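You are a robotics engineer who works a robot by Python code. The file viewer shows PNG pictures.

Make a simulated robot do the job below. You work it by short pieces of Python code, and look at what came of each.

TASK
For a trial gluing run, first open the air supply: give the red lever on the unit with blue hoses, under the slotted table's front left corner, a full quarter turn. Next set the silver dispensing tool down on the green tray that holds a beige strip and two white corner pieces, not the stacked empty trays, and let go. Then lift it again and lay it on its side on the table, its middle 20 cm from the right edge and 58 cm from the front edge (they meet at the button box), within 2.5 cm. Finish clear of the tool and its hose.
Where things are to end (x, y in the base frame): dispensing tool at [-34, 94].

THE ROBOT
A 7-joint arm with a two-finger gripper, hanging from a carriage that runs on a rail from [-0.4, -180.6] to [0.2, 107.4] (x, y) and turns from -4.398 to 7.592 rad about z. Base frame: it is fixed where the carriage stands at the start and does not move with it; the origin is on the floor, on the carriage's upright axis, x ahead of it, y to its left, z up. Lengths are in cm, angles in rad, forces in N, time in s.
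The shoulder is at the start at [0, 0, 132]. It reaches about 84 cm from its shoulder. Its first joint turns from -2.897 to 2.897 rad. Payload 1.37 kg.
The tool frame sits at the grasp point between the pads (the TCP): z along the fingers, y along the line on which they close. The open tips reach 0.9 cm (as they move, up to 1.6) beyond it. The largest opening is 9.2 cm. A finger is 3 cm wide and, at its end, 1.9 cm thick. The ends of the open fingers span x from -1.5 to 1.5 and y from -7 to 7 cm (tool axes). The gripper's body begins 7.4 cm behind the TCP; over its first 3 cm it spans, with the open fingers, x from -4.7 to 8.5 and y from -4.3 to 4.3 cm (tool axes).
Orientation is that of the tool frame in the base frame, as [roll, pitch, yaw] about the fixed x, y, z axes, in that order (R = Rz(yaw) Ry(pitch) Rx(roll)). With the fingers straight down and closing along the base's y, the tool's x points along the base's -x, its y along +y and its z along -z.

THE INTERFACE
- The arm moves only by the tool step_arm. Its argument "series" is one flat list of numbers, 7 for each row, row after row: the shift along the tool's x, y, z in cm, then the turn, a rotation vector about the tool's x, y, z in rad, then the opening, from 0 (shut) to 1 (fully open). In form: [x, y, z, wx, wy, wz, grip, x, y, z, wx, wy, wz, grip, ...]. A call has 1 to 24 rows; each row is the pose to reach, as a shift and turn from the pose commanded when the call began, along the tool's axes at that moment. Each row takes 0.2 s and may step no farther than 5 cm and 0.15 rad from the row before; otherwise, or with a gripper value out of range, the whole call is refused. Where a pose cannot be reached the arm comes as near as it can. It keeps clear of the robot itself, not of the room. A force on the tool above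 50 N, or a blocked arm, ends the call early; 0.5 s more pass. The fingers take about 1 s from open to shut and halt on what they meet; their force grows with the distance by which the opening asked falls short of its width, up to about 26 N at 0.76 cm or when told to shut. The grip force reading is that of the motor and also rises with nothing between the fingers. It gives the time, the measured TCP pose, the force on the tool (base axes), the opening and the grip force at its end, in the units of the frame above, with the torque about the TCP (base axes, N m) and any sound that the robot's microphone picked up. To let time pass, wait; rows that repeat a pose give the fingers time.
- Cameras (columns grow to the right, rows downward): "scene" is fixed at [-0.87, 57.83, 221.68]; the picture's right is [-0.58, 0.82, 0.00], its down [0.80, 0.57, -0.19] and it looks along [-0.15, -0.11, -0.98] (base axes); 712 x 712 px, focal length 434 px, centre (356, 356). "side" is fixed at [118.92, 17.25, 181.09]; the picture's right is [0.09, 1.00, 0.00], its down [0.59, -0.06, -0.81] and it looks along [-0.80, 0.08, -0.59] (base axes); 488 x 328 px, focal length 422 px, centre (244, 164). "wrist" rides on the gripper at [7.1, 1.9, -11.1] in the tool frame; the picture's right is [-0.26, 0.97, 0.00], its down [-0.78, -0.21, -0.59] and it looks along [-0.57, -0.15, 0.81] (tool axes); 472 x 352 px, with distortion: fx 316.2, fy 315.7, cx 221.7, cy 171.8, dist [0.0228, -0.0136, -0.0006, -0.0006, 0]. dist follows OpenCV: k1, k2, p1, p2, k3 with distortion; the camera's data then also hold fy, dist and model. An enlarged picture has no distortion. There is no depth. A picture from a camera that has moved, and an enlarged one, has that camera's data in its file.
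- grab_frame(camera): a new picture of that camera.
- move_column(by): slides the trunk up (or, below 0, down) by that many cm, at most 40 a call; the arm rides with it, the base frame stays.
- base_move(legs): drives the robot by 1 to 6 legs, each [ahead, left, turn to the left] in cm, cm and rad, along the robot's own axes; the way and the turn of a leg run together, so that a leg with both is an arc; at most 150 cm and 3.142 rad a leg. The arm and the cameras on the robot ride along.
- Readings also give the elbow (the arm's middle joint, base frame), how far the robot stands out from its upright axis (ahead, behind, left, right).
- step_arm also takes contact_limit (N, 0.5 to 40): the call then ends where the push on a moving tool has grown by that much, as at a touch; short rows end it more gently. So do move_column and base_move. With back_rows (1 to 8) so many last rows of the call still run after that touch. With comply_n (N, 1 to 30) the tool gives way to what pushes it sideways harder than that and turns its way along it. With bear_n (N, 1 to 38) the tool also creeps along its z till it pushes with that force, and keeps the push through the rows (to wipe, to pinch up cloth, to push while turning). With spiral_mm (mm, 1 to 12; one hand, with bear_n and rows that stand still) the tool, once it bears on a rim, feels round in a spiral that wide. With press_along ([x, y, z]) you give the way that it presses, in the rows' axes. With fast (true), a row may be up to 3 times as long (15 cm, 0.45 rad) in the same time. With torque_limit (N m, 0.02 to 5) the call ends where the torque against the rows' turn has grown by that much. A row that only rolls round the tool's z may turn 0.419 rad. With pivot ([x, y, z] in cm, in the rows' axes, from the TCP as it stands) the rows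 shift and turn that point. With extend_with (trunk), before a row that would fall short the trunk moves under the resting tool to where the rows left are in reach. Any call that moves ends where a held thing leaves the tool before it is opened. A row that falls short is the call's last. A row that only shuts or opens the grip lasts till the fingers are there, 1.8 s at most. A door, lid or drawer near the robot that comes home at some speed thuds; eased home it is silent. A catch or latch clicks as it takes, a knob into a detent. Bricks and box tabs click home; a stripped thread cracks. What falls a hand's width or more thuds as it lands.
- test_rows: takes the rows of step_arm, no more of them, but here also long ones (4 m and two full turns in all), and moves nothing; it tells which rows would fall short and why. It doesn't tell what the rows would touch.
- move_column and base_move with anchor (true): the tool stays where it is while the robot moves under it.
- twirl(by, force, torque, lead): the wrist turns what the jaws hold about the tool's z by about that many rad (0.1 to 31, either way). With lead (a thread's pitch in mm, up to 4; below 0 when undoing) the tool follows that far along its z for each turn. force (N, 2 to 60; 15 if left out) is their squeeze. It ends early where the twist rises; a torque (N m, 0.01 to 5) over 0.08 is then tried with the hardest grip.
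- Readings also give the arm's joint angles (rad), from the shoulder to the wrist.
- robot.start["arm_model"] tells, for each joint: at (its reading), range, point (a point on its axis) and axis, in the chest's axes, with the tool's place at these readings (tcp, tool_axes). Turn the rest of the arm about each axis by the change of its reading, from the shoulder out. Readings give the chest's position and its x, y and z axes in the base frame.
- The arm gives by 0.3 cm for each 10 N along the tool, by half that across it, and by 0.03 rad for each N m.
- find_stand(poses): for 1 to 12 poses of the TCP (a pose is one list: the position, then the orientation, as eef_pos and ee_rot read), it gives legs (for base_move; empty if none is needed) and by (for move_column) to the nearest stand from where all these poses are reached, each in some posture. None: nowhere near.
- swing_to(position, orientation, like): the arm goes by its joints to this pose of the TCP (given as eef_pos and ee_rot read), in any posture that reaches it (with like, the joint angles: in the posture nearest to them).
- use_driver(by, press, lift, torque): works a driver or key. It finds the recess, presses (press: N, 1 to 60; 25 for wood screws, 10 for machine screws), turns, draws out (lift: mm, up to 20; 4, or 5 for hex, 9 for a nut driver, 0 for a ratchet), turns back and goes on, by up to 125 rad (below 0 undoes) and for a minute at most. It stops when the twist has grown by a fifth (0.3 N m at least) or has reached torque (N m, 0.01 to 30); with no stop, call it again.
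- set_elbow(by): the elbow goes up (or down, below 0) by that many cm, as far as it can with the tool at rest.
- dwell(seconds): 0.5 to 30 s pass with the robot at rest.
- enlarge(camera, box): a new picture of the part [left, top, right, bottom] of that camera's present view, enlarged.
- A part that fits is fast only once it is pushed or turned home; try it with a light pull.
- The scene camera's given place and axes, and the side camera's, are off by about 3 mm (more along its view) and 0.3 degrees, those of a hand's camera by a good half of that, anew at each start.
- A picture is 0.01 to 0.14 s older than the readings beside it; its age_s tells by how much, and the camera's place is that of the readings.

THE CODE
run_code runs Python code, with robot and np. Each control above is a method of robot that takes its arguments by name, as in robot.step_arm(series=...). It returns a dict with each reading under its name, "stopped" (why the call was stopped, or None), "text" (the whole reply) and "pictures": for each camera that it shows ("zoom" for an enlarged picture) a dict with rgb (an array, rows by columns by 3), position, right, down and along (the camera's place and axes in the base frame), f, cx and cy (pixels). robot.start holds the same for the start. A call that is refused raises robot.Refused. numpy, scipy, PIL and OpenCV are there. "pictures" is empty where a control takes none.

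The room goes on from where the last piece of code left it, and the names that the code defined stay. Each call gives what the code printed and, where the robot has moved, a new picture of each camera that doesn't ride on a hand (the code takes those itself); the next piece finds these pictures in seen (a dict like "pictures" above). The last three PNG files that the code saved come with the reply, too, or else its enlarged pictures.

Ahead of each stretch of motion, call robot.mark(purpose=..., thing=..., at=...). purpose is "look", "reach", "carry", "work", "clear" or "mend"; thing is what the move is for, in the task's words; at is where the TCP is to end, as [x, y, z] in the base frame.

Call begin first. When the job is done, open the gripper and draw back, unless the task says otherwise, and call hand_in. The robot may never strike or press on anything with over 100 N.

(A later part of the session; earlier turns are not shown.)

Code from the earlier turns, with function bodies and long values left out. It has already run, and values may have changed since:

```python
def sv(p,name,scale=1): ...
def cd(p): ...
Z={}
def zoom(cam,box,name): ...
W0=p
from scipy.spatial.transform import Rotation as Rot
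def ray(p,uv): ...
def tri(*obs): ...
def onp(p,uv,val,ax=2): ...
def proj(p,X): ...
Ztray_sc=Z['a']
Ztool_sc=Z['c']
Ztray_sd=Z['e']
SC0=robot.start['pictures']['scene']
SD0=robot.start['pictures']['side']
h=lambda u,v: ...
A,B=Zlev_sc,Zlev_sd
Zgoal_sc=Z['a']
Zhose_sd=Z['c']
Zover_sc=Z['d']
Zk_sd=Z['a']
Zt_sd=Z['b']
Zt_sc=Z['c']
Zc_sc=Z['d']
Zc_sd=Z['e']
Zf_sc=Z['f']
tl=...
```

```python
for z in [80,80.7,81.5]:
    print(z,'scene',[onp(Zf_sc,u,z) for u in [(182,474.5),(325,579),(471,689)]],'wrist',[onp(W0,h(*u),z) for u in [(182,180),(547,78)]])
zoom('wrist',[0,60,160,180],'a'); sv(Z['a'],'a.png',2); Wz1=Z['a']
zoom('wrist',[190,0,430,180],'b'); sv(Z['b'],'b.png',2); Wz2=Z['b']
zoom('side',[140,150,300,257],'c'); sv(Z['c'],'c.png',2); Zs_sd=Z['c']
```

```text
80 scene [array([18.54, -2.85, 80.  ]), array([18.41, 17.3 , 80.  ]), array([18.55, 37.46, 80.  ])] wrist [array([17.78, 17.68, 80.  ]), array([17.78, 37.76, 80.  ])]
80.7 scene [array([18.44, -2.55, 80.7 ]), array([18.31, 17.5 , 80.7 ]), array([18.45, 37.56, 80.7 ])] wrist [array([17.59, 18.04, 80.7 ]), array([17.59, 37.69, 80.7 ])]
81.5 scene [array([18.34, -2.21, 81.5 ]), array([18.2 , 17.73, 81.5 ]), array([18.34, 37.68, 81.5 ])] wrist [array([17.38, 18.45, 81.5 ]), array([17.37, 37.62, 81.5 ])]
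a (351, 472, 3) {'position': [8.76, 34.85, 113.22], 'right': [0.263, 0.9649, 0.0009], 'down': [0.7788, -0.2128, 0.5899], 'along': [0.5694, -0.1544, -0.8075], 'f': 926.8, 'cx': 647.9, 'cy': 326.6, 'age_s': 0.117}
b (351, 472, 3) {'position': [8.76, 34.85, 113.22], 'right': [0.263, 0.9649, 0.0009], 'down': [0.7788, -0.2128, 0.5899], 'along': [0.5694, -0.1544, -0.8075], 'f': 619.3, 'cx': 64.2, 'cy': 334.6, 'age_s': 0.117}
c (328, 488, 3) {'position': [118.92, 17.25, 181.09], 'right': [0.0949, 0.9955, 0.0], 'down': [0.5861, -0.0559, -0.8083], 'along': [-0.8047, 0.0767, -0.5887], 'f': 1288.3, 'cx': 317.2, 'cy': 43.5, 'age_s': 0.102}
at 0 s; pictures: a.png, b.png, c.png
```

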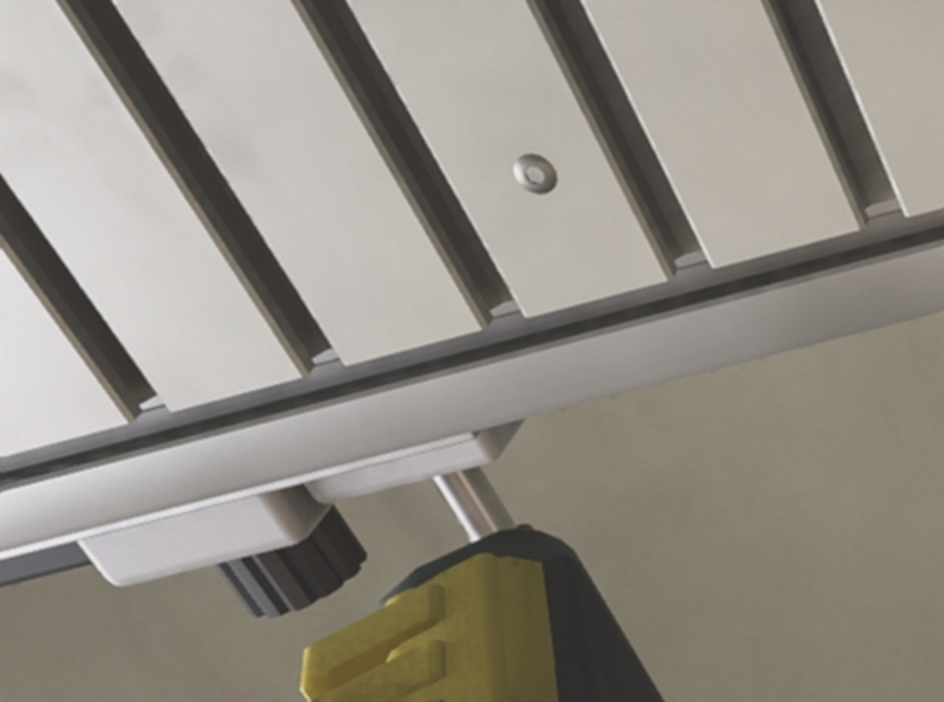

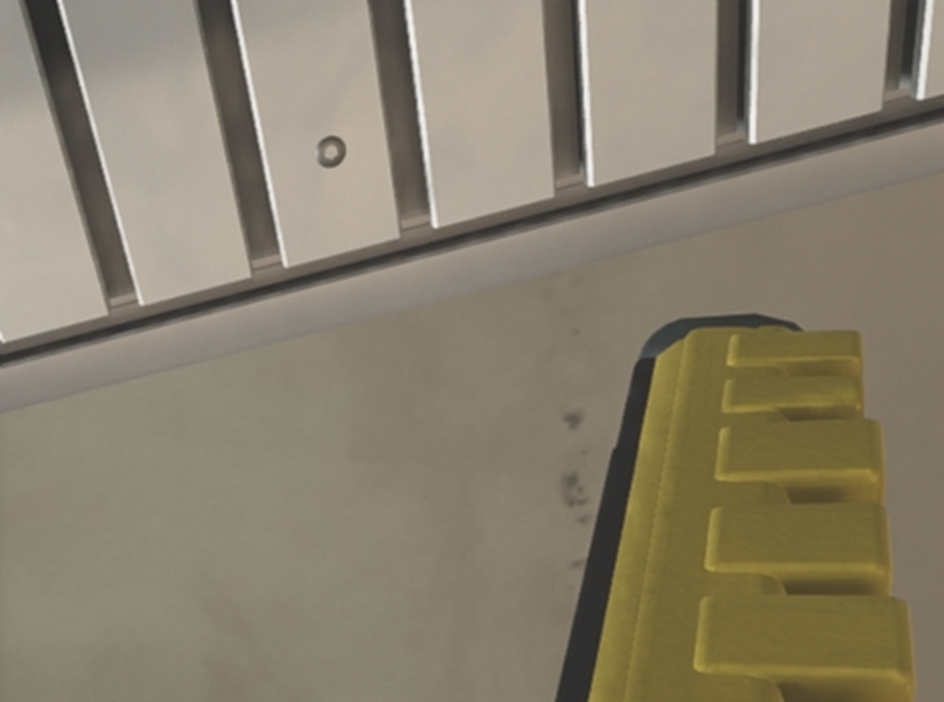

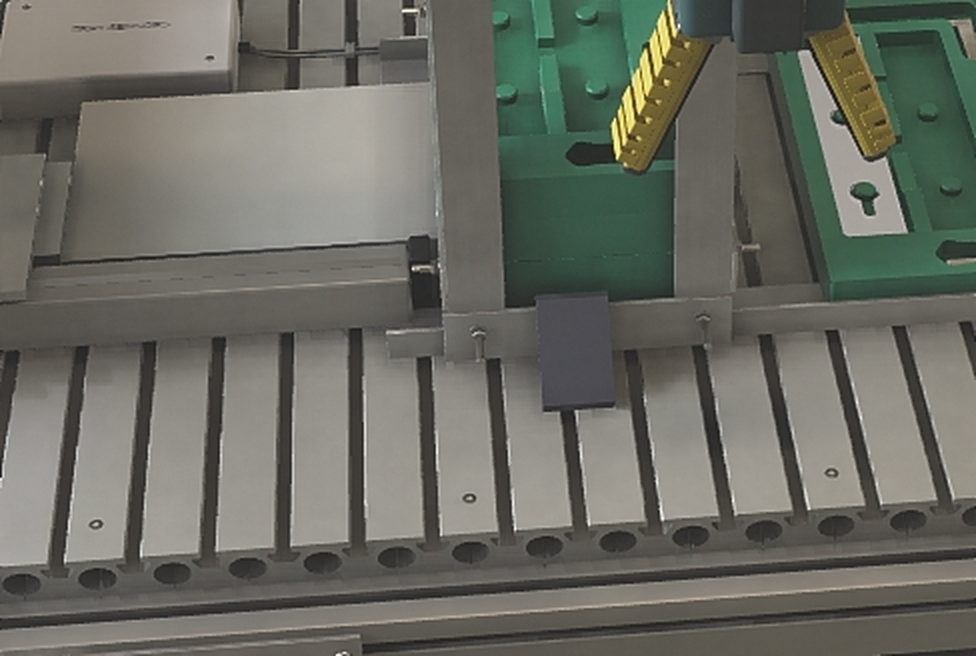

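```python
from scipy.optimize import least_squares
def kind(p):
    q=np.array(p['position'])
    if np.allclose(q,SC0['position'],atol=.05): return 0
    if np.allclose(q,SD0['position'],atol=.05): return 1
    return 2
CAL=np.zeros((3,6))
def fix(p,cal=None):
    c=(CAL if cal is None else cal)[kind(p)]
    M=np.array([p['right'],p['down'],p['along']],float).T
    q={k:v for k,v in p.items()}
    q['position']=np.array(p['position'])+M@c[:3]
    M2=M@Rot.from_rotvec(c[3:]).as_matrix()
    q['right'],q['down'],q['along']=M2.T
    return q
def angres(p,uv,X):
    o,d=ray(p,uv);v=X-o;v=v/np.linalg.norm(v);e=v-d
    return np.array([e@np.array(p['right']),e@np.array(p['down'])])
PT={
's1':[(Zf_sc,(182,474.5)),(Zs_sd,h(96,524))],
's2':[(Zs_sd,h(469,498)),(Wz1,h(535,174))],
's3':[(Zf_sc,(471,689)),(Zs_sd,h(831,472)),(Wz2,h(331,151))],
'striphole':[(Ztool_sc,(339,528)),(Zt_sd,h(836,570))],
'tip':[(Zt_sc,(38,458)),(Zt_sd,h(358,470))],
't1':[(Ztray_sc,(625,254)),(Ztray_sd,(372,78))],
't2':[(Ztray_sc,(320,688)),(Ztray_sd,(440,258))],
't3':[(Ztray_sc,(91,523)),(Ztray_sd,(269,268))],
'p1':[(Ztray_sc,(408,361)),(Ztray_sd,(334,154))],
'p2':[(Ztray_sc,(325,479)),(Ztray_sd,(349,204))],
'bh':[(Zc_sc,(154,262)),(Zc_sd,h(492,185))],
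'bh2':[(Zc_sc,(462,488)),(Zc_sd,h(892,157))],
'lev':[(A,(193,428)),(B,h(378,285))],
'sens':[(Zf_sc,(424,219)),(Zs_sd,h(210,58))],
'sens2':[(Zf_sc,(376,111)),(Zs_sd,h(26,7))],
}
KNOWN=[(Zs_sd,h(755.5,164),np.array([15.87,32.93,101.3]),0.002)]
LEVEL=[(['s1','s2','s3'],.03),(['s1','striphole'],.15),(['t1','t2','t3'],.1),(['bh','bh2'],.05)]
def BA():
    global CAL,XP
    names=list(PT);X0=np.array([tri(*PT[n])[0] for n in names])
    def f(v):
        cal=v[:18].reshape(3,6);X=v[18:].reshape(-1,3);r=[]
        sg=np.array([[.3,.3,.5,.005,.005,.005]]*2+[[.17,.17,.25,.003,.003,.003]])
        r+=list((cal/sg).ravel())
        for n,x in zip(names,X):
            for p,uv in PT[n]: r+=list(angres(fix(p,cal),uv,x)/(0.0025 if kind(p)==2 else 0.0005))
        for p,uv,x,s in KNOWN: r+=list(angres(fix(p,cal),uv,x)/s)
        for g,s in LEVEL:
            z=np.array([X[names.index(n)][2] for n in g]);r+=list((z-z.mean())/s)
        return np.array(r)
    s=least_squares(f,np.r_[CAL.ravel(),X0.ravel()],x_scale='jac')
    CAL=s.x[:18].reshape(3,6);XP=dict(zip(names,s.x[18:].reshape(-1,3)))
    print('cost',s.cost,'\n',CAL.round(4));
    for n in names: print(n,XP[n].round(2))
BA()
print('corner',onp(fix(Zc_sc),(361,670),XP['s1'][2]-.1))
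```

```text
cost 8.882722204326102 
 [[-4.670e-02 -1.437e-01 -2.772e-01  3.200e-03  5.100e-03  6.000e-04]
 [ 8.210e-02 -2.387e-01  3.387e-01  4.000e-04 -1.200e-03  4.200e-03]
 [-8.080e-02  3.450e-02 -8.890e-02 -3.000e-04 -1.000e-03 -5.000e-04]]
s1 [17.59 -2.5  80.34]
s2 [17.65 17.67 80.34]
s3 [17.67 37.64 80.34]
striphole [-60.84 104.06  80.4 ]
tip [-62.28  92.85  82.85]
t1 [-22.98  54.57  83.58]
t2 [ 5.31 54.56 83.52]
t3 [ 5.28 39.49 83.56]
p1 [-11.46  48.35  83.01]
p2 [-3.75 48.34 82.94]
bh [11.24 91.97 87.79]
bh2 [ 11.23 109.78  87.81]
lev [32.53  2.97 72.16]
sens [-20.83   2.55  83.69]
sens2 [-27.92  -9.9   83.74]
corner [ 22.05 113.03  80.24]
at 0 s; pictures: none, as the robot has not moved
```

```python
from scipy.spatial.transform import Slerp
from scipy.interpolate import CubicSpline
AM=robot.start['arm_model']
ST=dict(robot.start)
def pose(r): return np.array(r['eef_pos'],float),Rot.from_euler('xyz',r['ee_rot'])
CP,CR=pose(ST);CG=1.0
def fk(q):
    pts=[np.array(p,float) for p in AM['point']]+[np.array(AM['tcp'],float)]
    ax=[np.array(a,float)/np.linalg.norm(a) for a in AM['axis']]
    R=np.array(AM['tool_axes']).T
    for i in range(7):
        M=Rot.from_rotvec(ax[i]*(q[i]-AM['at'][i])).as_matrix()
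        for j in range(i+1,8): pts[j]=pts[i]+M@(pts[j]-pts[i])
        for j in range(i+1,7): ax[j]=M@ax[j]
        R=M@R
    return np.array(pts),R
def rows(P):
    s=[]
    for p,R,g in P: s+=list(CR.inv().apply(np.array(p)-CP))+list((CR.inv()*R).as_rotvec())+[g]
    return [float(round(x,4)) for x in s]
def show(r):
    print({k:r.get(k) for k in ['stopped','t','eef_pos','ee_rot','contact_force','ft_torque','width','gripper_force','joint angles','elbow','chest position','robot x, y, heading']})
def run(P,full=False,**kw):
    global CP,CR,CG,ST
    r=robot.step_arm(series=rows(P),**kw);ST=r
    if r['stopped'] is None and not ('comply_n' in kw or 'bear_n' in kw): CP,CR,CG=np.array(P[-1][0],float),P[-1][1],P[-1][2]
    else: CP,CR=pose(r)
    if full: print(r['text'])
    else: show(r)
    return r
def ease(n):
    t=np.arange(1,n+1)/n;return t*t*(3-2*t)
def bez(pts,s):
    pts=[np.array(p,float) for p in pts]
    while len(pts)>1: pts=[a*(1-s)+b*s for a,b in zip(pts[:-1],pts[1:])]
    return pts[0]
def path(ctrl,R=None,g=None,n=10,r0=0,r1=1):
    R=CR if R is None else R; g=CG if g is None else g
    sl=Slerp([0,1],Rot.concatenate([CR,R]))
    return [(bez([CP]+list(ctrl),s),sl(float(np.clip((s-r0)/(r1-r0),0,1))),CG+(g-CG)*s) for s in ease(n)]
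def maxstep(P):
    Q=[(CP,CR,CG)]+P
    return round(max(np.linalg.norm(np.array(a[0])-b[0]) for a,b in zip(Q[:-1],Q[1:])),2),round(max((a[1].inv()*b[1]).magnitude() for a,b in zip(Q[:-1],Q[1:])),3)
Rdown=Rot.from_matrix(np.diag([-1,1,-1.]))
Rlev=Rot.from_rotvec([0,np.radians(25),0])*Rdown
print(Rlev.as_matrix().round(3))
zl=Rlev.apply([0,0,1])
tip0=np.array([33.3,2.0,70.6]);tcp0=tip0-1.6*zl;pre=tcp0-6*zl
print(tcp0,pre)
P=path([[30,16,101],pre-9*zl,pre],Rlev,0.5,n=20,r1=.9)
print(maxstep(P))
print(robot.test_rows(series=rows(P+[(tcp0,Rlev,.5),(tcp0+[0,-6,-4.6],Rlev,.5)]))['text'])
```

```text
[[-0.906  0.    -0.423]
 [ 0.     1.     0.   ]
 [ 0.423  0.    -0.906]]
[33.97618922  2.         72.05009246] [36.51189879  2.         77.48793918]
(np.float64(4.07), 0.036)
would fall short: row 3, 4, 5, 6, 22 (row 3: joint 3, 6 at its end (1 is at the shoulder); short by 2.2 cm and 0.017 rad; the last pose is in reach with the trunk moved by -10.0 cm; with extend_with the robot looks for a place from which the rows are in reach)
at 0 s; pictures: scene, side
```

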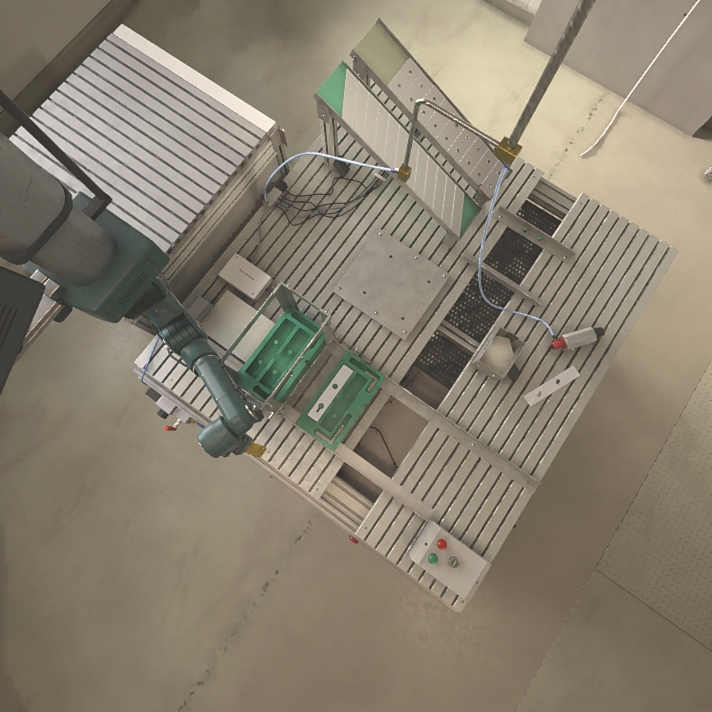

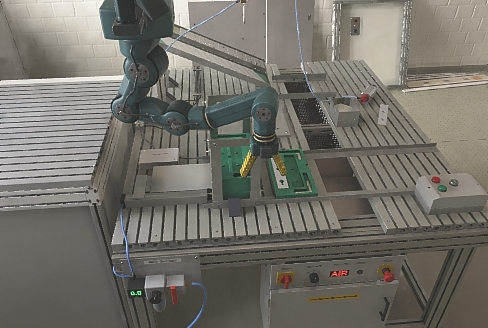

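```python
hov=np.array([35.5,2.0,85.0])
for c,r0 in [([[24,24,97],[35.5,4,93],hov],.15),([[24,24,95],[35.5,4,92],hov],.25),([[26,22,96],[35.5,4,91],hov],.3)]:
    P=path(c,Rlev,0.5,n=16,r0=r0,r1=1)
    print(maxstep(P),robot.test_rows(series=rows(P))['text'])
```

```text
(np.float64(4.52), 0.048) every row is in reach
(np.float64(4.51), 0.054) every row is in reach
(np.float64(4.48), 0.058) every row is in reach
at 0 s; pictures: scene, side
```

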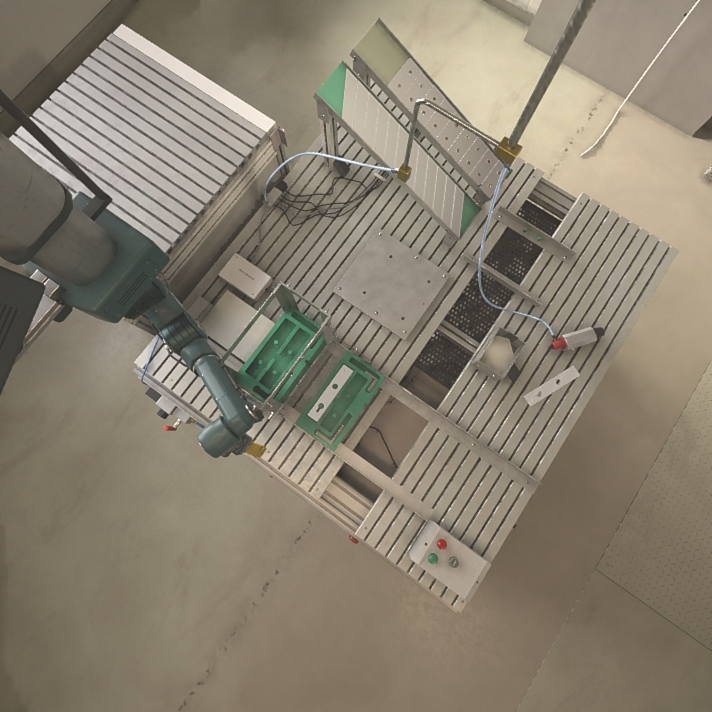

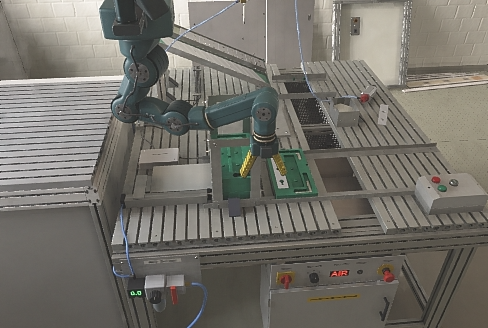

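```python
print('frame corner',onp(fix(Zf_sc),(450,560),107.6), tri((fix(Zf_sc),(450,560)),(fix(SD0),(632/2.5,350/2.5))))
print('cam housing',onp(fix(Zf_sc),(456,578),113),onp(fix(Zf_sc),(438,563),113))
zoom('scene',[235,385,295,445],'a')
for c,r0 in [([[30,27,98],[35.5,4,92],hov],.25),([[30,26,99],[35.5,4,91],hov],.3)]:
    P=path(c,Rlev,0.5,n=17,r0=r0,r1=1)
    print(maxstep(P),robot.test_rows(series=rows(P))['text'])
print(np.array([p[0] for p in P]).round(1))
```

```text
frame corner [  6.3   33.27 107.6 ] (array([  6.01,  32.02, 107.67]), [1.27, 1.27])
cam housing [  6.87  35.76 113.  ] [  6.74  33.76 113.  ]
a (712, 712, 3) {'position': [-0.87, 57.83, 221.68], 'right': [-0.5763, 0.8172, 0.0], 'down': [0.8026, 0.566, -0.1881], 'along': [-0.1537, -0.1084, -0.9822], 'f': 5145.9, 'cx': 1435.9, 'cy': -344.1, 'age_s': 0.12}
(np.float64(4.28), 0.051) every row is in reach
(np.float64(4.3), 0.055) every row is in reach
[[ 16.3  32.7 102. ]
 [ 17.5  32.1 101.7]
 [ 19.2  30.9 101.3]
 [ 21.3  29.2 100.5]
 [ 23.6  26.9  99.6]
 [ 25.9  24.1  98.4]
 [ 28.1  20.9  97. ]
 [ 30.1  17.4  95.5]
 [ 31.8  13.9  93.8]
 [ 33.1  10.6  92.1]
 [ 34.1   7.8  90.5]
 [ 34.8   5.5  89. ]
 [ 35.2   3.9  87.6]
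 [ 35.4   2.9  86.5]
 [ 35.5   2.3  85.7]
 [ 35.5   2.1  85.2]
 [ 35.5   2.   85. ]]
at 0 s; pictures: scene, side, a.png
```

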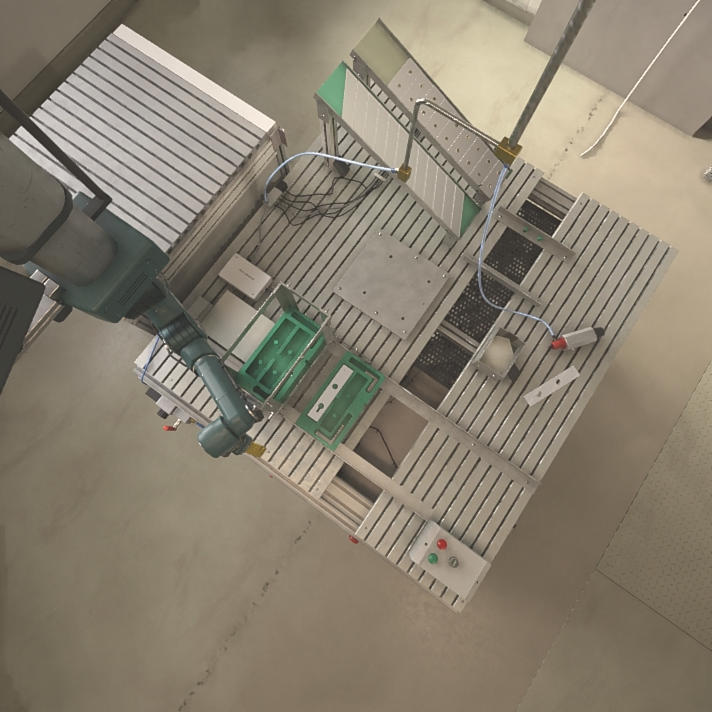

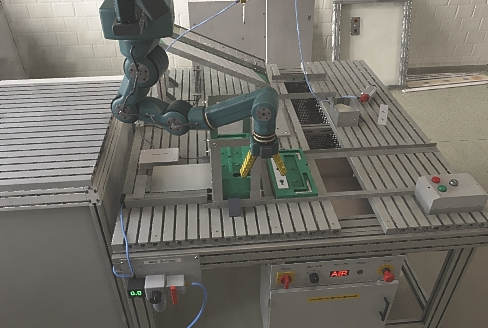

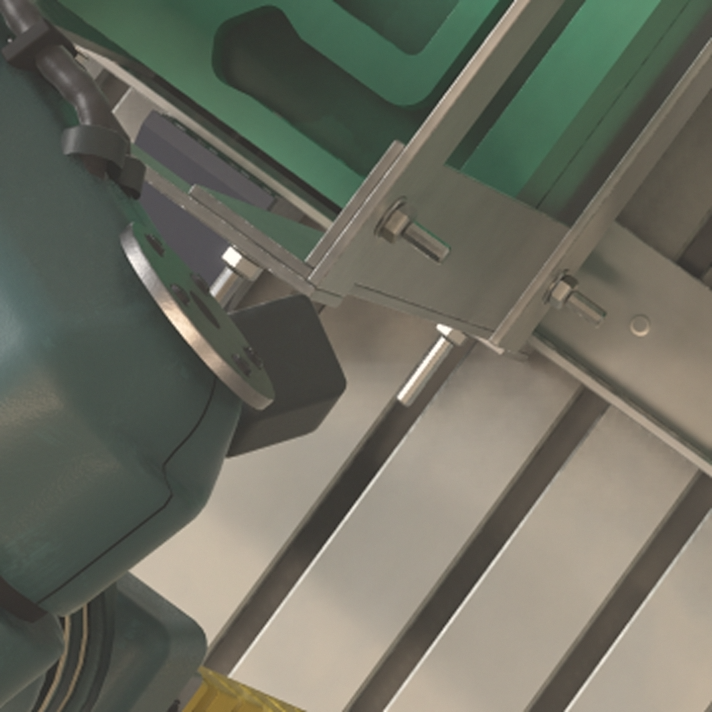

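```python
robot.mark(purpose='reach',thing='red lever',at=[34.0,2.0,72.0])
r=run(P)
def wpic(name='w.png'):
    p=robot.grab_frame(camera='wrist')['pictures']['wrist'];sv(p,name,2);return p
W1=wpic()
print(proj(W1,XP['lev']))
```

```text
{'stopped': None, 't': 3.9, 'eef_pos': [35.29, 2.07, 84.95], 'ee_rot': [-3.14, -0.437, 3.137], 'contact_force': [-0.2, 0.2, 0.1], 'ft_torque': [-0.02, -0.03, 0.0], 'width': 4.68, 'gripper_force': 2.3, 'joint angles': [-0.178, 0.03, 1.07, 0.353, 0.079, -1.883, 0.19], 'elbow': [15.64, 2.73, 112.81], 'chest position': [-0.0, -0.01, 132.03], 'robot x, y, heading': [-0.13, -0.22, 0.001]}
[244.   95.9]
at 4 s; pictures: scene, side, w.png
```

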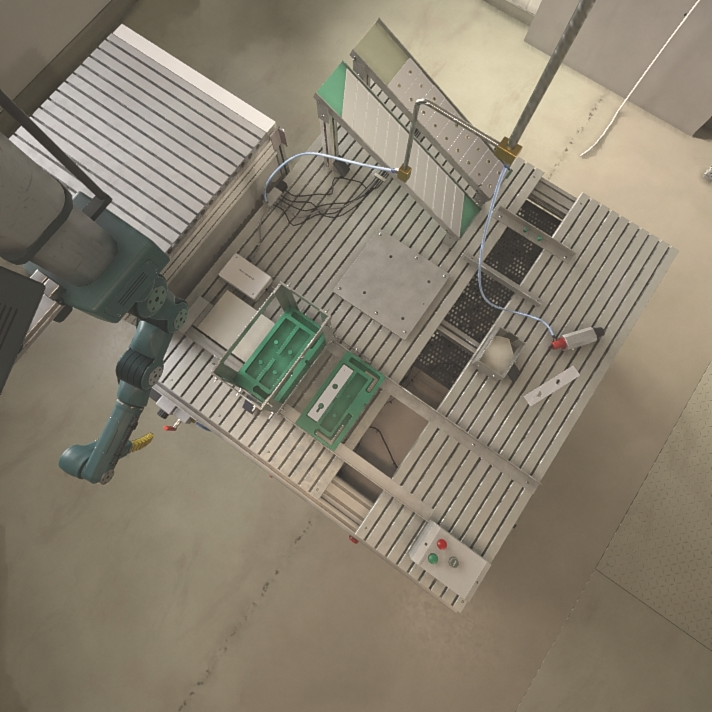

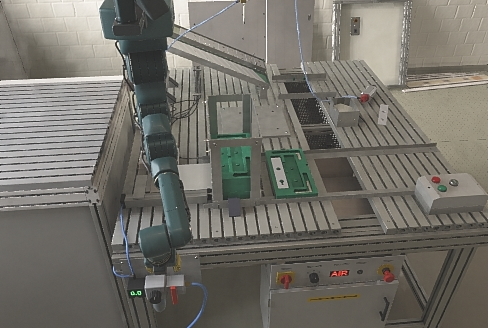

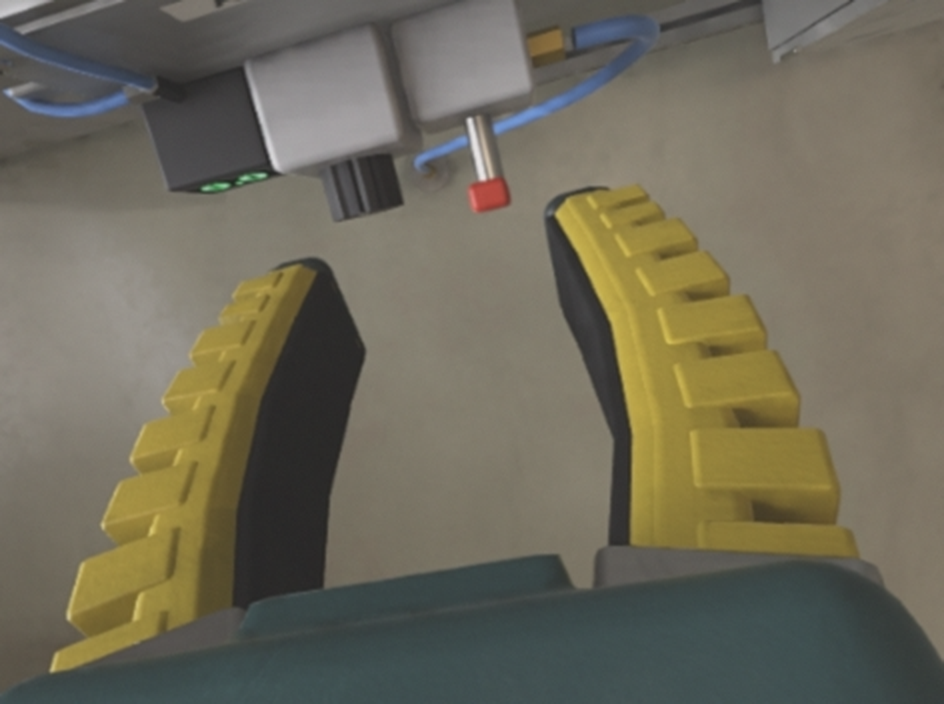

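```python
def col(by,**kw):
    global CP,ST
    z0=ST['chest position'][2]
    r=robot.move_column(by=by,**kw);ST=r;show(r)
    if not kw.get('anchor'): CP=CP+[0,0,r['chest position'][2]-z0]
    return r
Wl1=zoom('wrist',[150,30,300,142],'a');sv(Wl1,'a.png',2)
r=col(-7)
Wl2=zoom('wrist',[120,20,330,177],'b');sv(Wl2,'b.png',2)
zoom('scene',[125,395,195,465],'c')
print(proj(Wl1,XP['lev'])*2,proj(Wl2,XP['lev'])*2)
```

```text
a (351, 472, 3) {'position': [33.55, 3.86, 97.91], 'right': [0.2415, 0.964, -0.1111], 'down': [0.9551, -0.2159, 0.2027], 'along': [0.1714, -0.1551, -0.9729], 'f': 994.4, 'cx': 225.4, 'cy': 444.3, 'age_s': 0.103}
{'stopped': None, 't': 5.3, 'eef_pos': [35.36, 1.96, 78.01], 'ee_rot': [-3.14, -0.437, 3.138], 'contact_force': [1.1, 0.8, 0.2], 'ft_torque': [0.0, 0.01, -0.03], 'width': 4.68, 'gripper_force': 2.6, 'joint angles': [-0.178, 0.028, 1.065, 0.363, 0.079, -1.885, 0.19], 'elbow': [15.8, 2.96, 105.43], 'chest position': [-0.03, -0.02, 125.02], 'robot x, y, heading': [-0.13, -0.22, 0.001]}
b (351, 472, 3) {'position': [33.54, 3.82, 90.97], 'right': [0.2406, 0.964, -0.1126], 'down': [0.9549, -0.2144, 0.2051], 'along': [0.1736, -0.1569, -0.9722], 'f': 708.9, 'cx': 228.4, 'cy': 338.9, 'age_s': 0.128}
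c (712, 712, 3) {'position': [-0.87, 57.83, 221.68], 'right': [-0.5763, 0.8172, 0.0], 'down': [0.8026, 0.566, -0.1881], 'along': [-0.1537, -0.1084, -0.9822], 'f': 4410.7, 'cx': 2349.6, 'cy': -396.7, 'age_s': 0.131}
[590.6 411.2] [539. 317.]
at 5 s; pictures: scene, side, a.png, b.png, c.png
```

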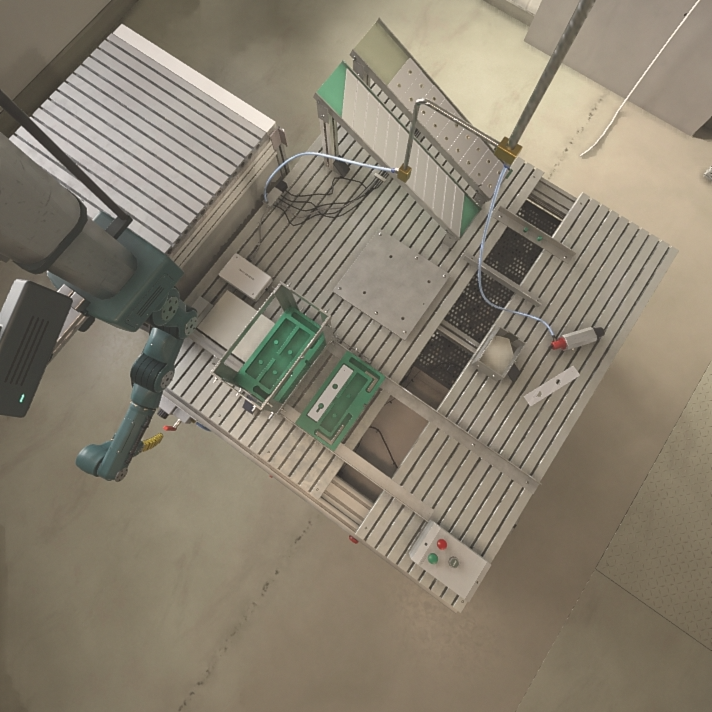

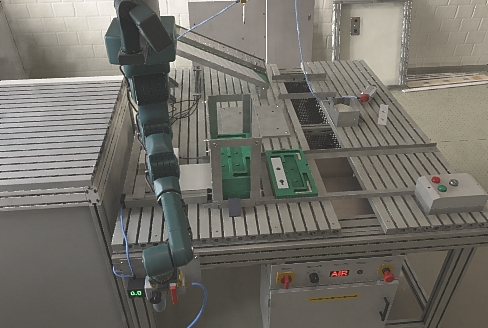

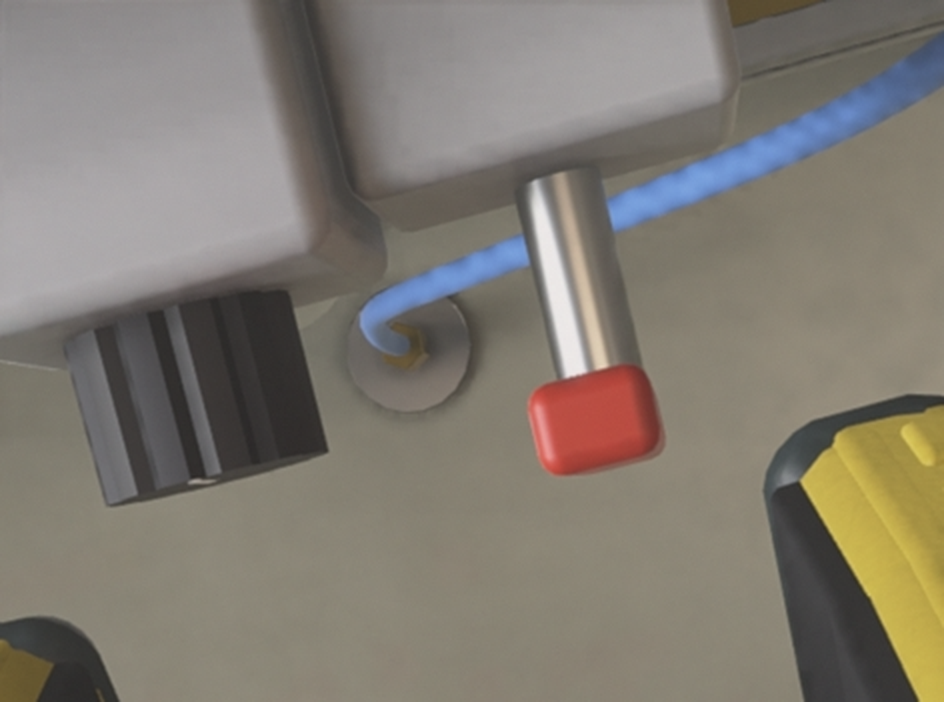

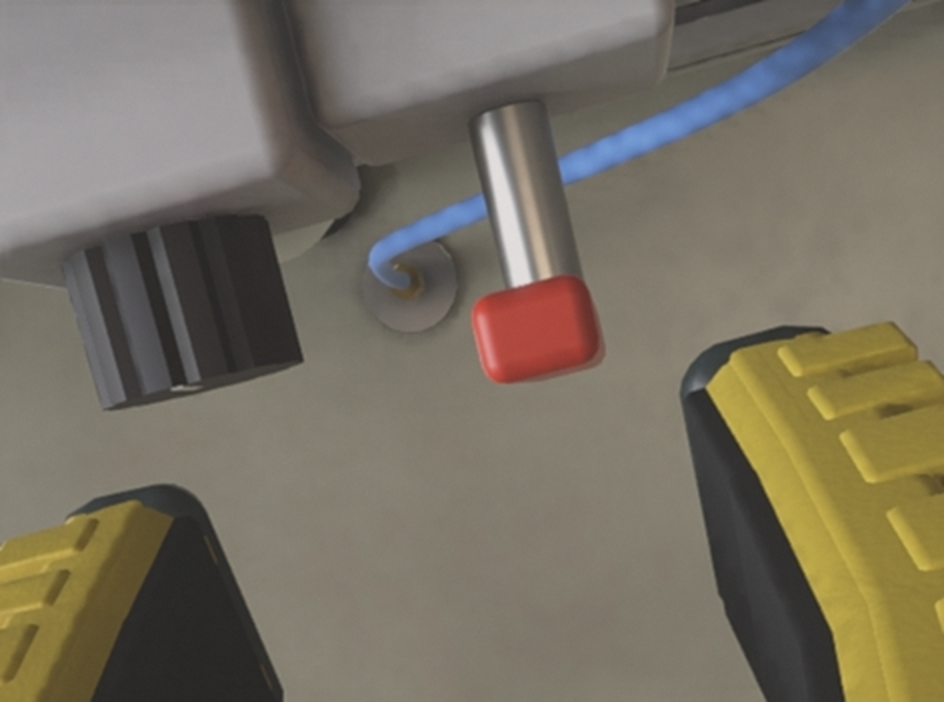

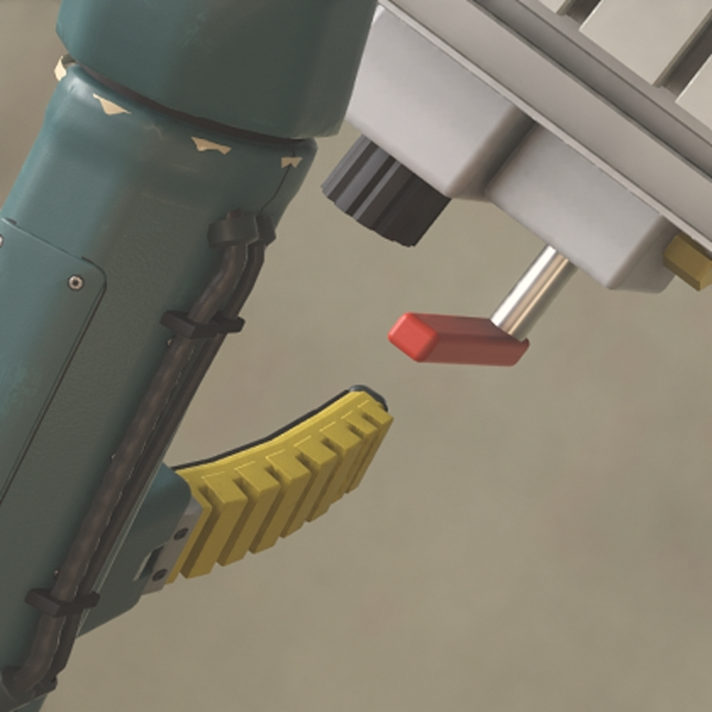

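```python
PT['lev']+=[(Wl1,h(594,420)),(Wl2,h(535,329))]
BA()
zl_=XP['lev'][2]
print('knob front',[onp(fix(Wl2),h(*u),65.3) for u in [(104,410),(302,362)]])
print('shaft root',tri((fix(A),(403,314)),(fix(Wl2),h(507,112))), 'at lever',onp(fix(A),(324,418),XP['lev'][1],1))
print('lever edges',[onp(fix(Wl2),h(*u),zl_-.15) for u in [(477,343),(594,315),(523,287),(547,373)]])
print('lever bottom',tri((fix(A),(337,469)),(fix(B),h(452,555))))
print('box',tri((fix(A),(470,360)),(fix(B),h(556,254))),tri((fix(A),(545,367)),(fix(B),h(572,391))))
p,R=pose(ST)
for a,b in [((368,393),(893,323)),((350,392),(735,350)),((358,386),(780,327))]:
    X,e=tri((fix(Z['c']),a),(fix(Wl2),h(*b)));print('finger pt tool',R.inv().apply(X-p).round(2),e)
```

```text
cost 10.118745688381525 
 [[-0.0069 -0.1608 -0.4221  0.0034  0.0048  0.0005]
 [ 0.054  -0.2163  0.0802  0.     -0.0015  0.0042]
 [-0.0608 -0.0106 -0.0783 -0.0006 -0.0021 -0.0009]]
s1 [17.62 -2.64 80.19]
s2 [17.66 17.58 80.19]
s3 [17.69 37.6  80.19]
striphole [-60.99 104.14  80.23]
tip [-62.43  92.91  82.67]
t1 [-23.04  54.55  83.43]
t2 [ 5.3  54.55 83.38]
t3 [ 5.28 39.44 83.42]
p1 [-11.5   48.32  82.86]
p2 [-3.77 48.31 82.8 ]
bh [11.24 92.03 87.66]
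bh2 [ 11.24 109.87  87.67]
lev [32.6   2.83 72.  ]
sens [-20.88   2.41  83.54]
sens2 [-27.99 -10.06  83.6 ]
knob front [array([31.76, -5.63, 65.3 ]), array([31.83, -1.78, 65.3 ])]
shaft root (array([28.77,  2.89, 65.6 ]), [0.09, 0.09]) at lever [32.05  2.83 65.13]
lever edges [array([32.59,  1.99, 71.85]), array([32.62,  3.57, 71.85]), array([32.05,  2.75, 71.85]), array([33.2 ,  2.8 , 71.85])]
lever bottom (array([33.06,  3.53, 64.06]), [0.0, 0.0])
box (array([28.44,  5.71, 67.29]), [0.08, 0.08]) (array([28.33,  5.73, 62.69]), [0.02, 0.02])
finger pt tool [ 2.54  3.75 -0.62] [0.29, 0.29]
finger pt tool [1.93 2.78 0.16] [0.05, 0.05]
finger pt tool [ 2.29  3.06 -0.05] [0.1, 0.1]
at 5 s; pictures: none, as the robot has not moved
```

```python
PY,PZ=2.82,65.0
def levpose(th,r):
    t=np.radians(th);u=np.array([-np.sin(t),np.cos(t)]);n=np.array([np.cos(t),np.sin(t)])
    C=np.array([PY,PZ])+r*u+1.18*n
    return np.array([33.85,C[0]-.4-2.34,C[1]-.4+1.36])
p0=levpose(-3,5.3)
P=path([p0+[0.8,0.3,3],p0],n=6)
r=run(P)
ths=[-1.5,0,1.5,3,5,7.5,11,16,22,28,34,40,46,52,58,64,70,75,79,83,86,88,89.5,91]
P=[(levpose(t,5.3-0.4*max(t,0)/90),Rlev,.5) for t in ths]
t=robot.test_rows(series=rows(P))['text'];print(t)
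if 'every row' in t and r['stopped'] is None and np.linalg.norm(r['contact_force'])<4:
    robot.mark(purpose='work',thing='red lever',at=[float(round(x,1)) for x in P[-1][0]])
    r=run(P,full=True,contact_limit=16)
W2=wpic()
zoom('side',[115,260,215,327],'a');sv(Z['a'],'a.png',2)
```

```text
{'stopped': None, 't': 7.0, 'eef_pos': [33.64, 1.53, 71.19], 'ee_rot': [-3.141, -0.439, 3.138], 'contact_force': [0.4, -0.2, -1.0], 'ft_torque': [0.02, 0.0, -0.04], 'width': 4.68, 'gripper_force': 2.1, 'joint angles': [-0.175, 0.072, 0.887, 0.323, 0.073, -1.712, 0.171], 'elbow': [15.73, 2.9, 103.61], 'chest position': [-0.04, -0.02, 125.02], 'robot x, y, heading': [-0.13, -0.22, 0.001]}
every row is in reach
t: 9.2
eef_pos: [33.72, 1.06, 71.37]
ee_rot: [3.135, -0.43, 3.135]
contact_force: [-0.7, 9.3, -1.1]
ft_torque: [0.02, 0.0, -0.12]
width: 4.88
gripper_force: 6.9
joint angles: [-0.157, 0.058, 0.899, 0.335, 0.073, -1.714, 0.159]
elbow: [15.39, 2.31, 103.58]
joints allow a turn about the tool's z of: [2.793, -3.142]
trunk travel left (down, up): [-29.0, 37.0]
robot x, y, heading: [-0.13, -0.23, 0.001]
stands out: [48.0, 9.4, 10.8, 9.4]
chest position: [0.02, 0.18, 125.12]
chest axes: [[1.0, -0.0001, 0.0], [0.0001, 1.0, 0.0017], [0.0, -0.0017, 1.0]]
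stopped in row 9: the force on the tool changed by as much as was asked; the commanded pose now lies on the row's line, as far along as the tool got
a (328, 488, 3) {'position': [118.92, 17.25, 181.09], 'right': [0.0949, 0.9955, 0.0], 'down': [0.5861, -0.0559, -0.8083], 'along': [-0.8047, 0.0767, -0.5887], 'f': 2061.2, 'cx': 629.5, 'cy': -468.0, 'age_s': 0.11}
at 9 s; pictures: scene, side, w.png, a.png
```

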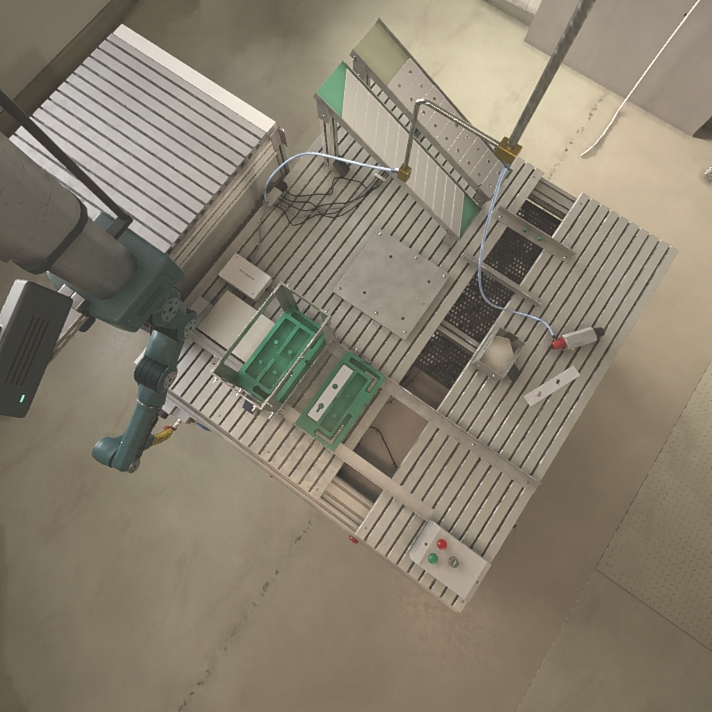

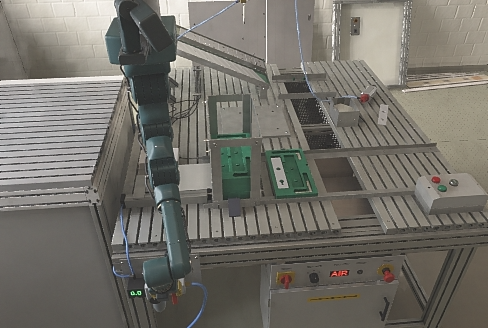

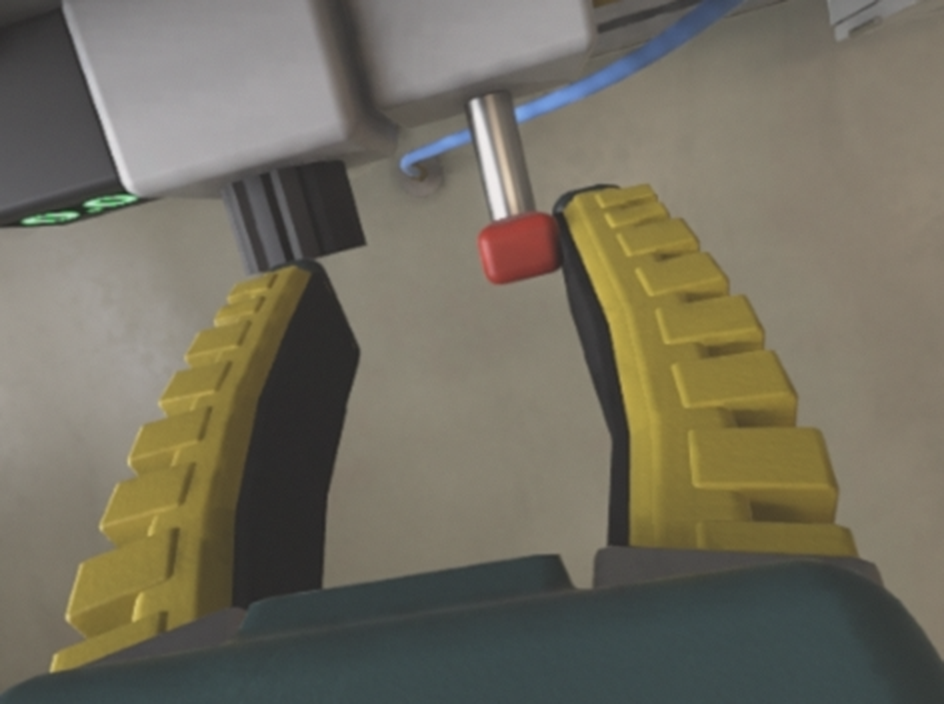

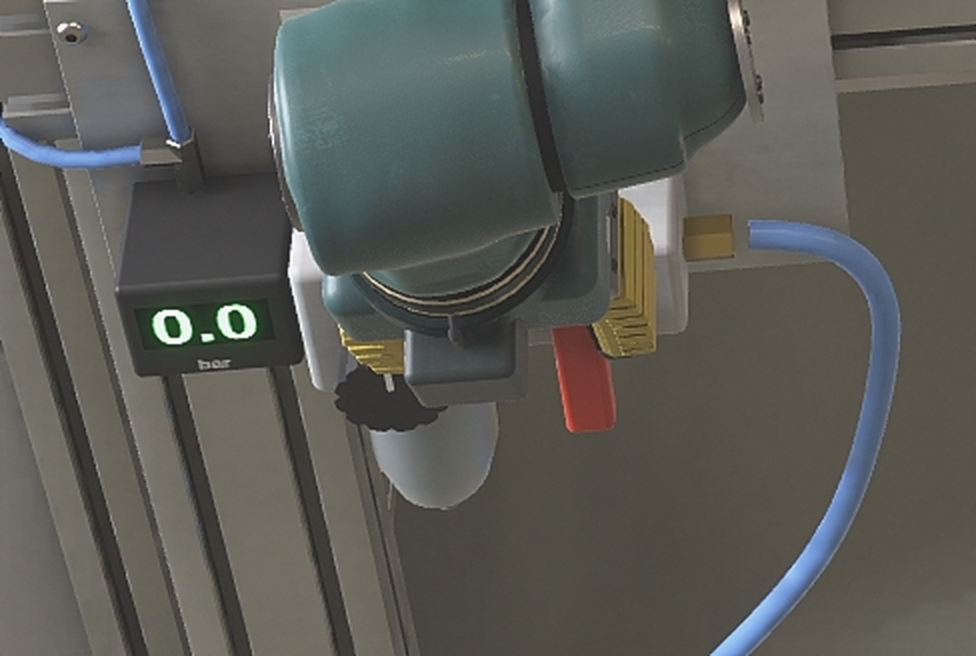

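```python
print(onp(fix(W2),h(517,249),72.0), onp(fix(W2),h(491,97),65.5))
def levpose2(th,r,w=4.68):
    t=np.radians(th);u=np.array([np.sin(t),np.cos(t)]);n=np.array([-np.cos(t),np.sin(t)])
    C=np.array([PY,PZ])+r*u+1.18*n
    return np.array([33.6,C[0]+.4+w/2,C[1]-.4+1.36])
for t in [-4,0,30,60,90]: print(t,levpose2(t,5.2).round(2))
```

```text
[32.57  2.76 72.  ] [28.67  2.94 65.5 ]
-4 [33.6   4.02 71.07]
0 [33.6   4.38 71.16]
30 [33.6   7.14 71.05]
60 [33.6   9.47 69.58]
90 [33.6  10.76 67.14]
at 9 s; pictures: none, as the robot has not moved
```

```python
robot.mark(purpose='work',thing='red lever',at=[33.6,10.8,67.1])
P=path([levpose2(-3,5.2)],Rlev,0.5,n=4)
r=run(P)
ths=[-1.5,0,1.5,3,5,7.5,11,15,20,26,32,38,45,52,58,64,70,75,79,83,86,88,89.5,91]
P=[(levpose2(t,5.2),Rlev,.5) for t in ths]
t=robot.test_rows(series=rows(P))['text'];print(t)
if 'every row' in t and r['stopped'] is None and np.linalg.norm(r['contact_force'])<4:
    r=run(P,full=True,contact_limit=16)
W3=wpic()
zoom('side',[115,260,215,327],'a');sv(Z['a'],'a.png',2)
```

```text
{'stopped': None, 't': 10.4, 'eef_pos': [33.47, 3.63, 71.08], 'ee_rot': [-3.136, -0.443, 3.137], 'contact_force': [0.7, 0.3, 0.6], 'ft_torque': [0.02, 0.03, 0.0], 'width': 4.73, 'gripper_force': 2.5, 'joint angles': [-0.223, 0.082, 0.874, 0.323, 0.091, -1.714, 0.218], 'elbow': [15.79, 3.47, 103.69], 'chest position': [0.04, -0.0, 125.14], 'robot x, y, heading': [-0.13, -0.22, 0.001]}
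every row is in reach
t: 15.7
eef_pos: [33.76, 10.32, 67.45]
ee_rot: [-3.132, -0.442, -3.136]
contact_force: [1.4, 0.1, 5.1]
ft_torque: [-0.2, -0.01, 0.03]
width: 4.73
gripper_force: 2.3
joint angles: [-0.375, 0.295, 0.614, 0.253, 0.145, -1.583, 0.337]
elbow: [17.72, 7.04, 103.07]
joints allow a turn about the tool's z of: [2.618, -3.316]
trunk travel left (down, up): [-29.0, 37.0]
robot x, y, heading: [-0.13, -0.22, 0.001]
stands out: [48.6, 9.4, 20.4, 9.4]
chest position: [0.08, -0.0, 124.83]
chest axes: [[1.0, 0.0, 0.0004], [0.0, 1.0, 0.0001], [-0.0004, -0.0001, 1.0]]
a (328, 488, 3) {'position': [118.92, 17.25, 181.09], 'right': [0.0949, 0.9955, 0.0], 'down': [0.5861, -0.0559, -0.8083], 'along': [-0.8047, 0.0767, -0.5887], 'f': 2061.2, 'cx': 629.5, 'cy': -468.0, 'age_s': 0.124}
at 16 s; pictures: scene, side, w.png, a.png
```

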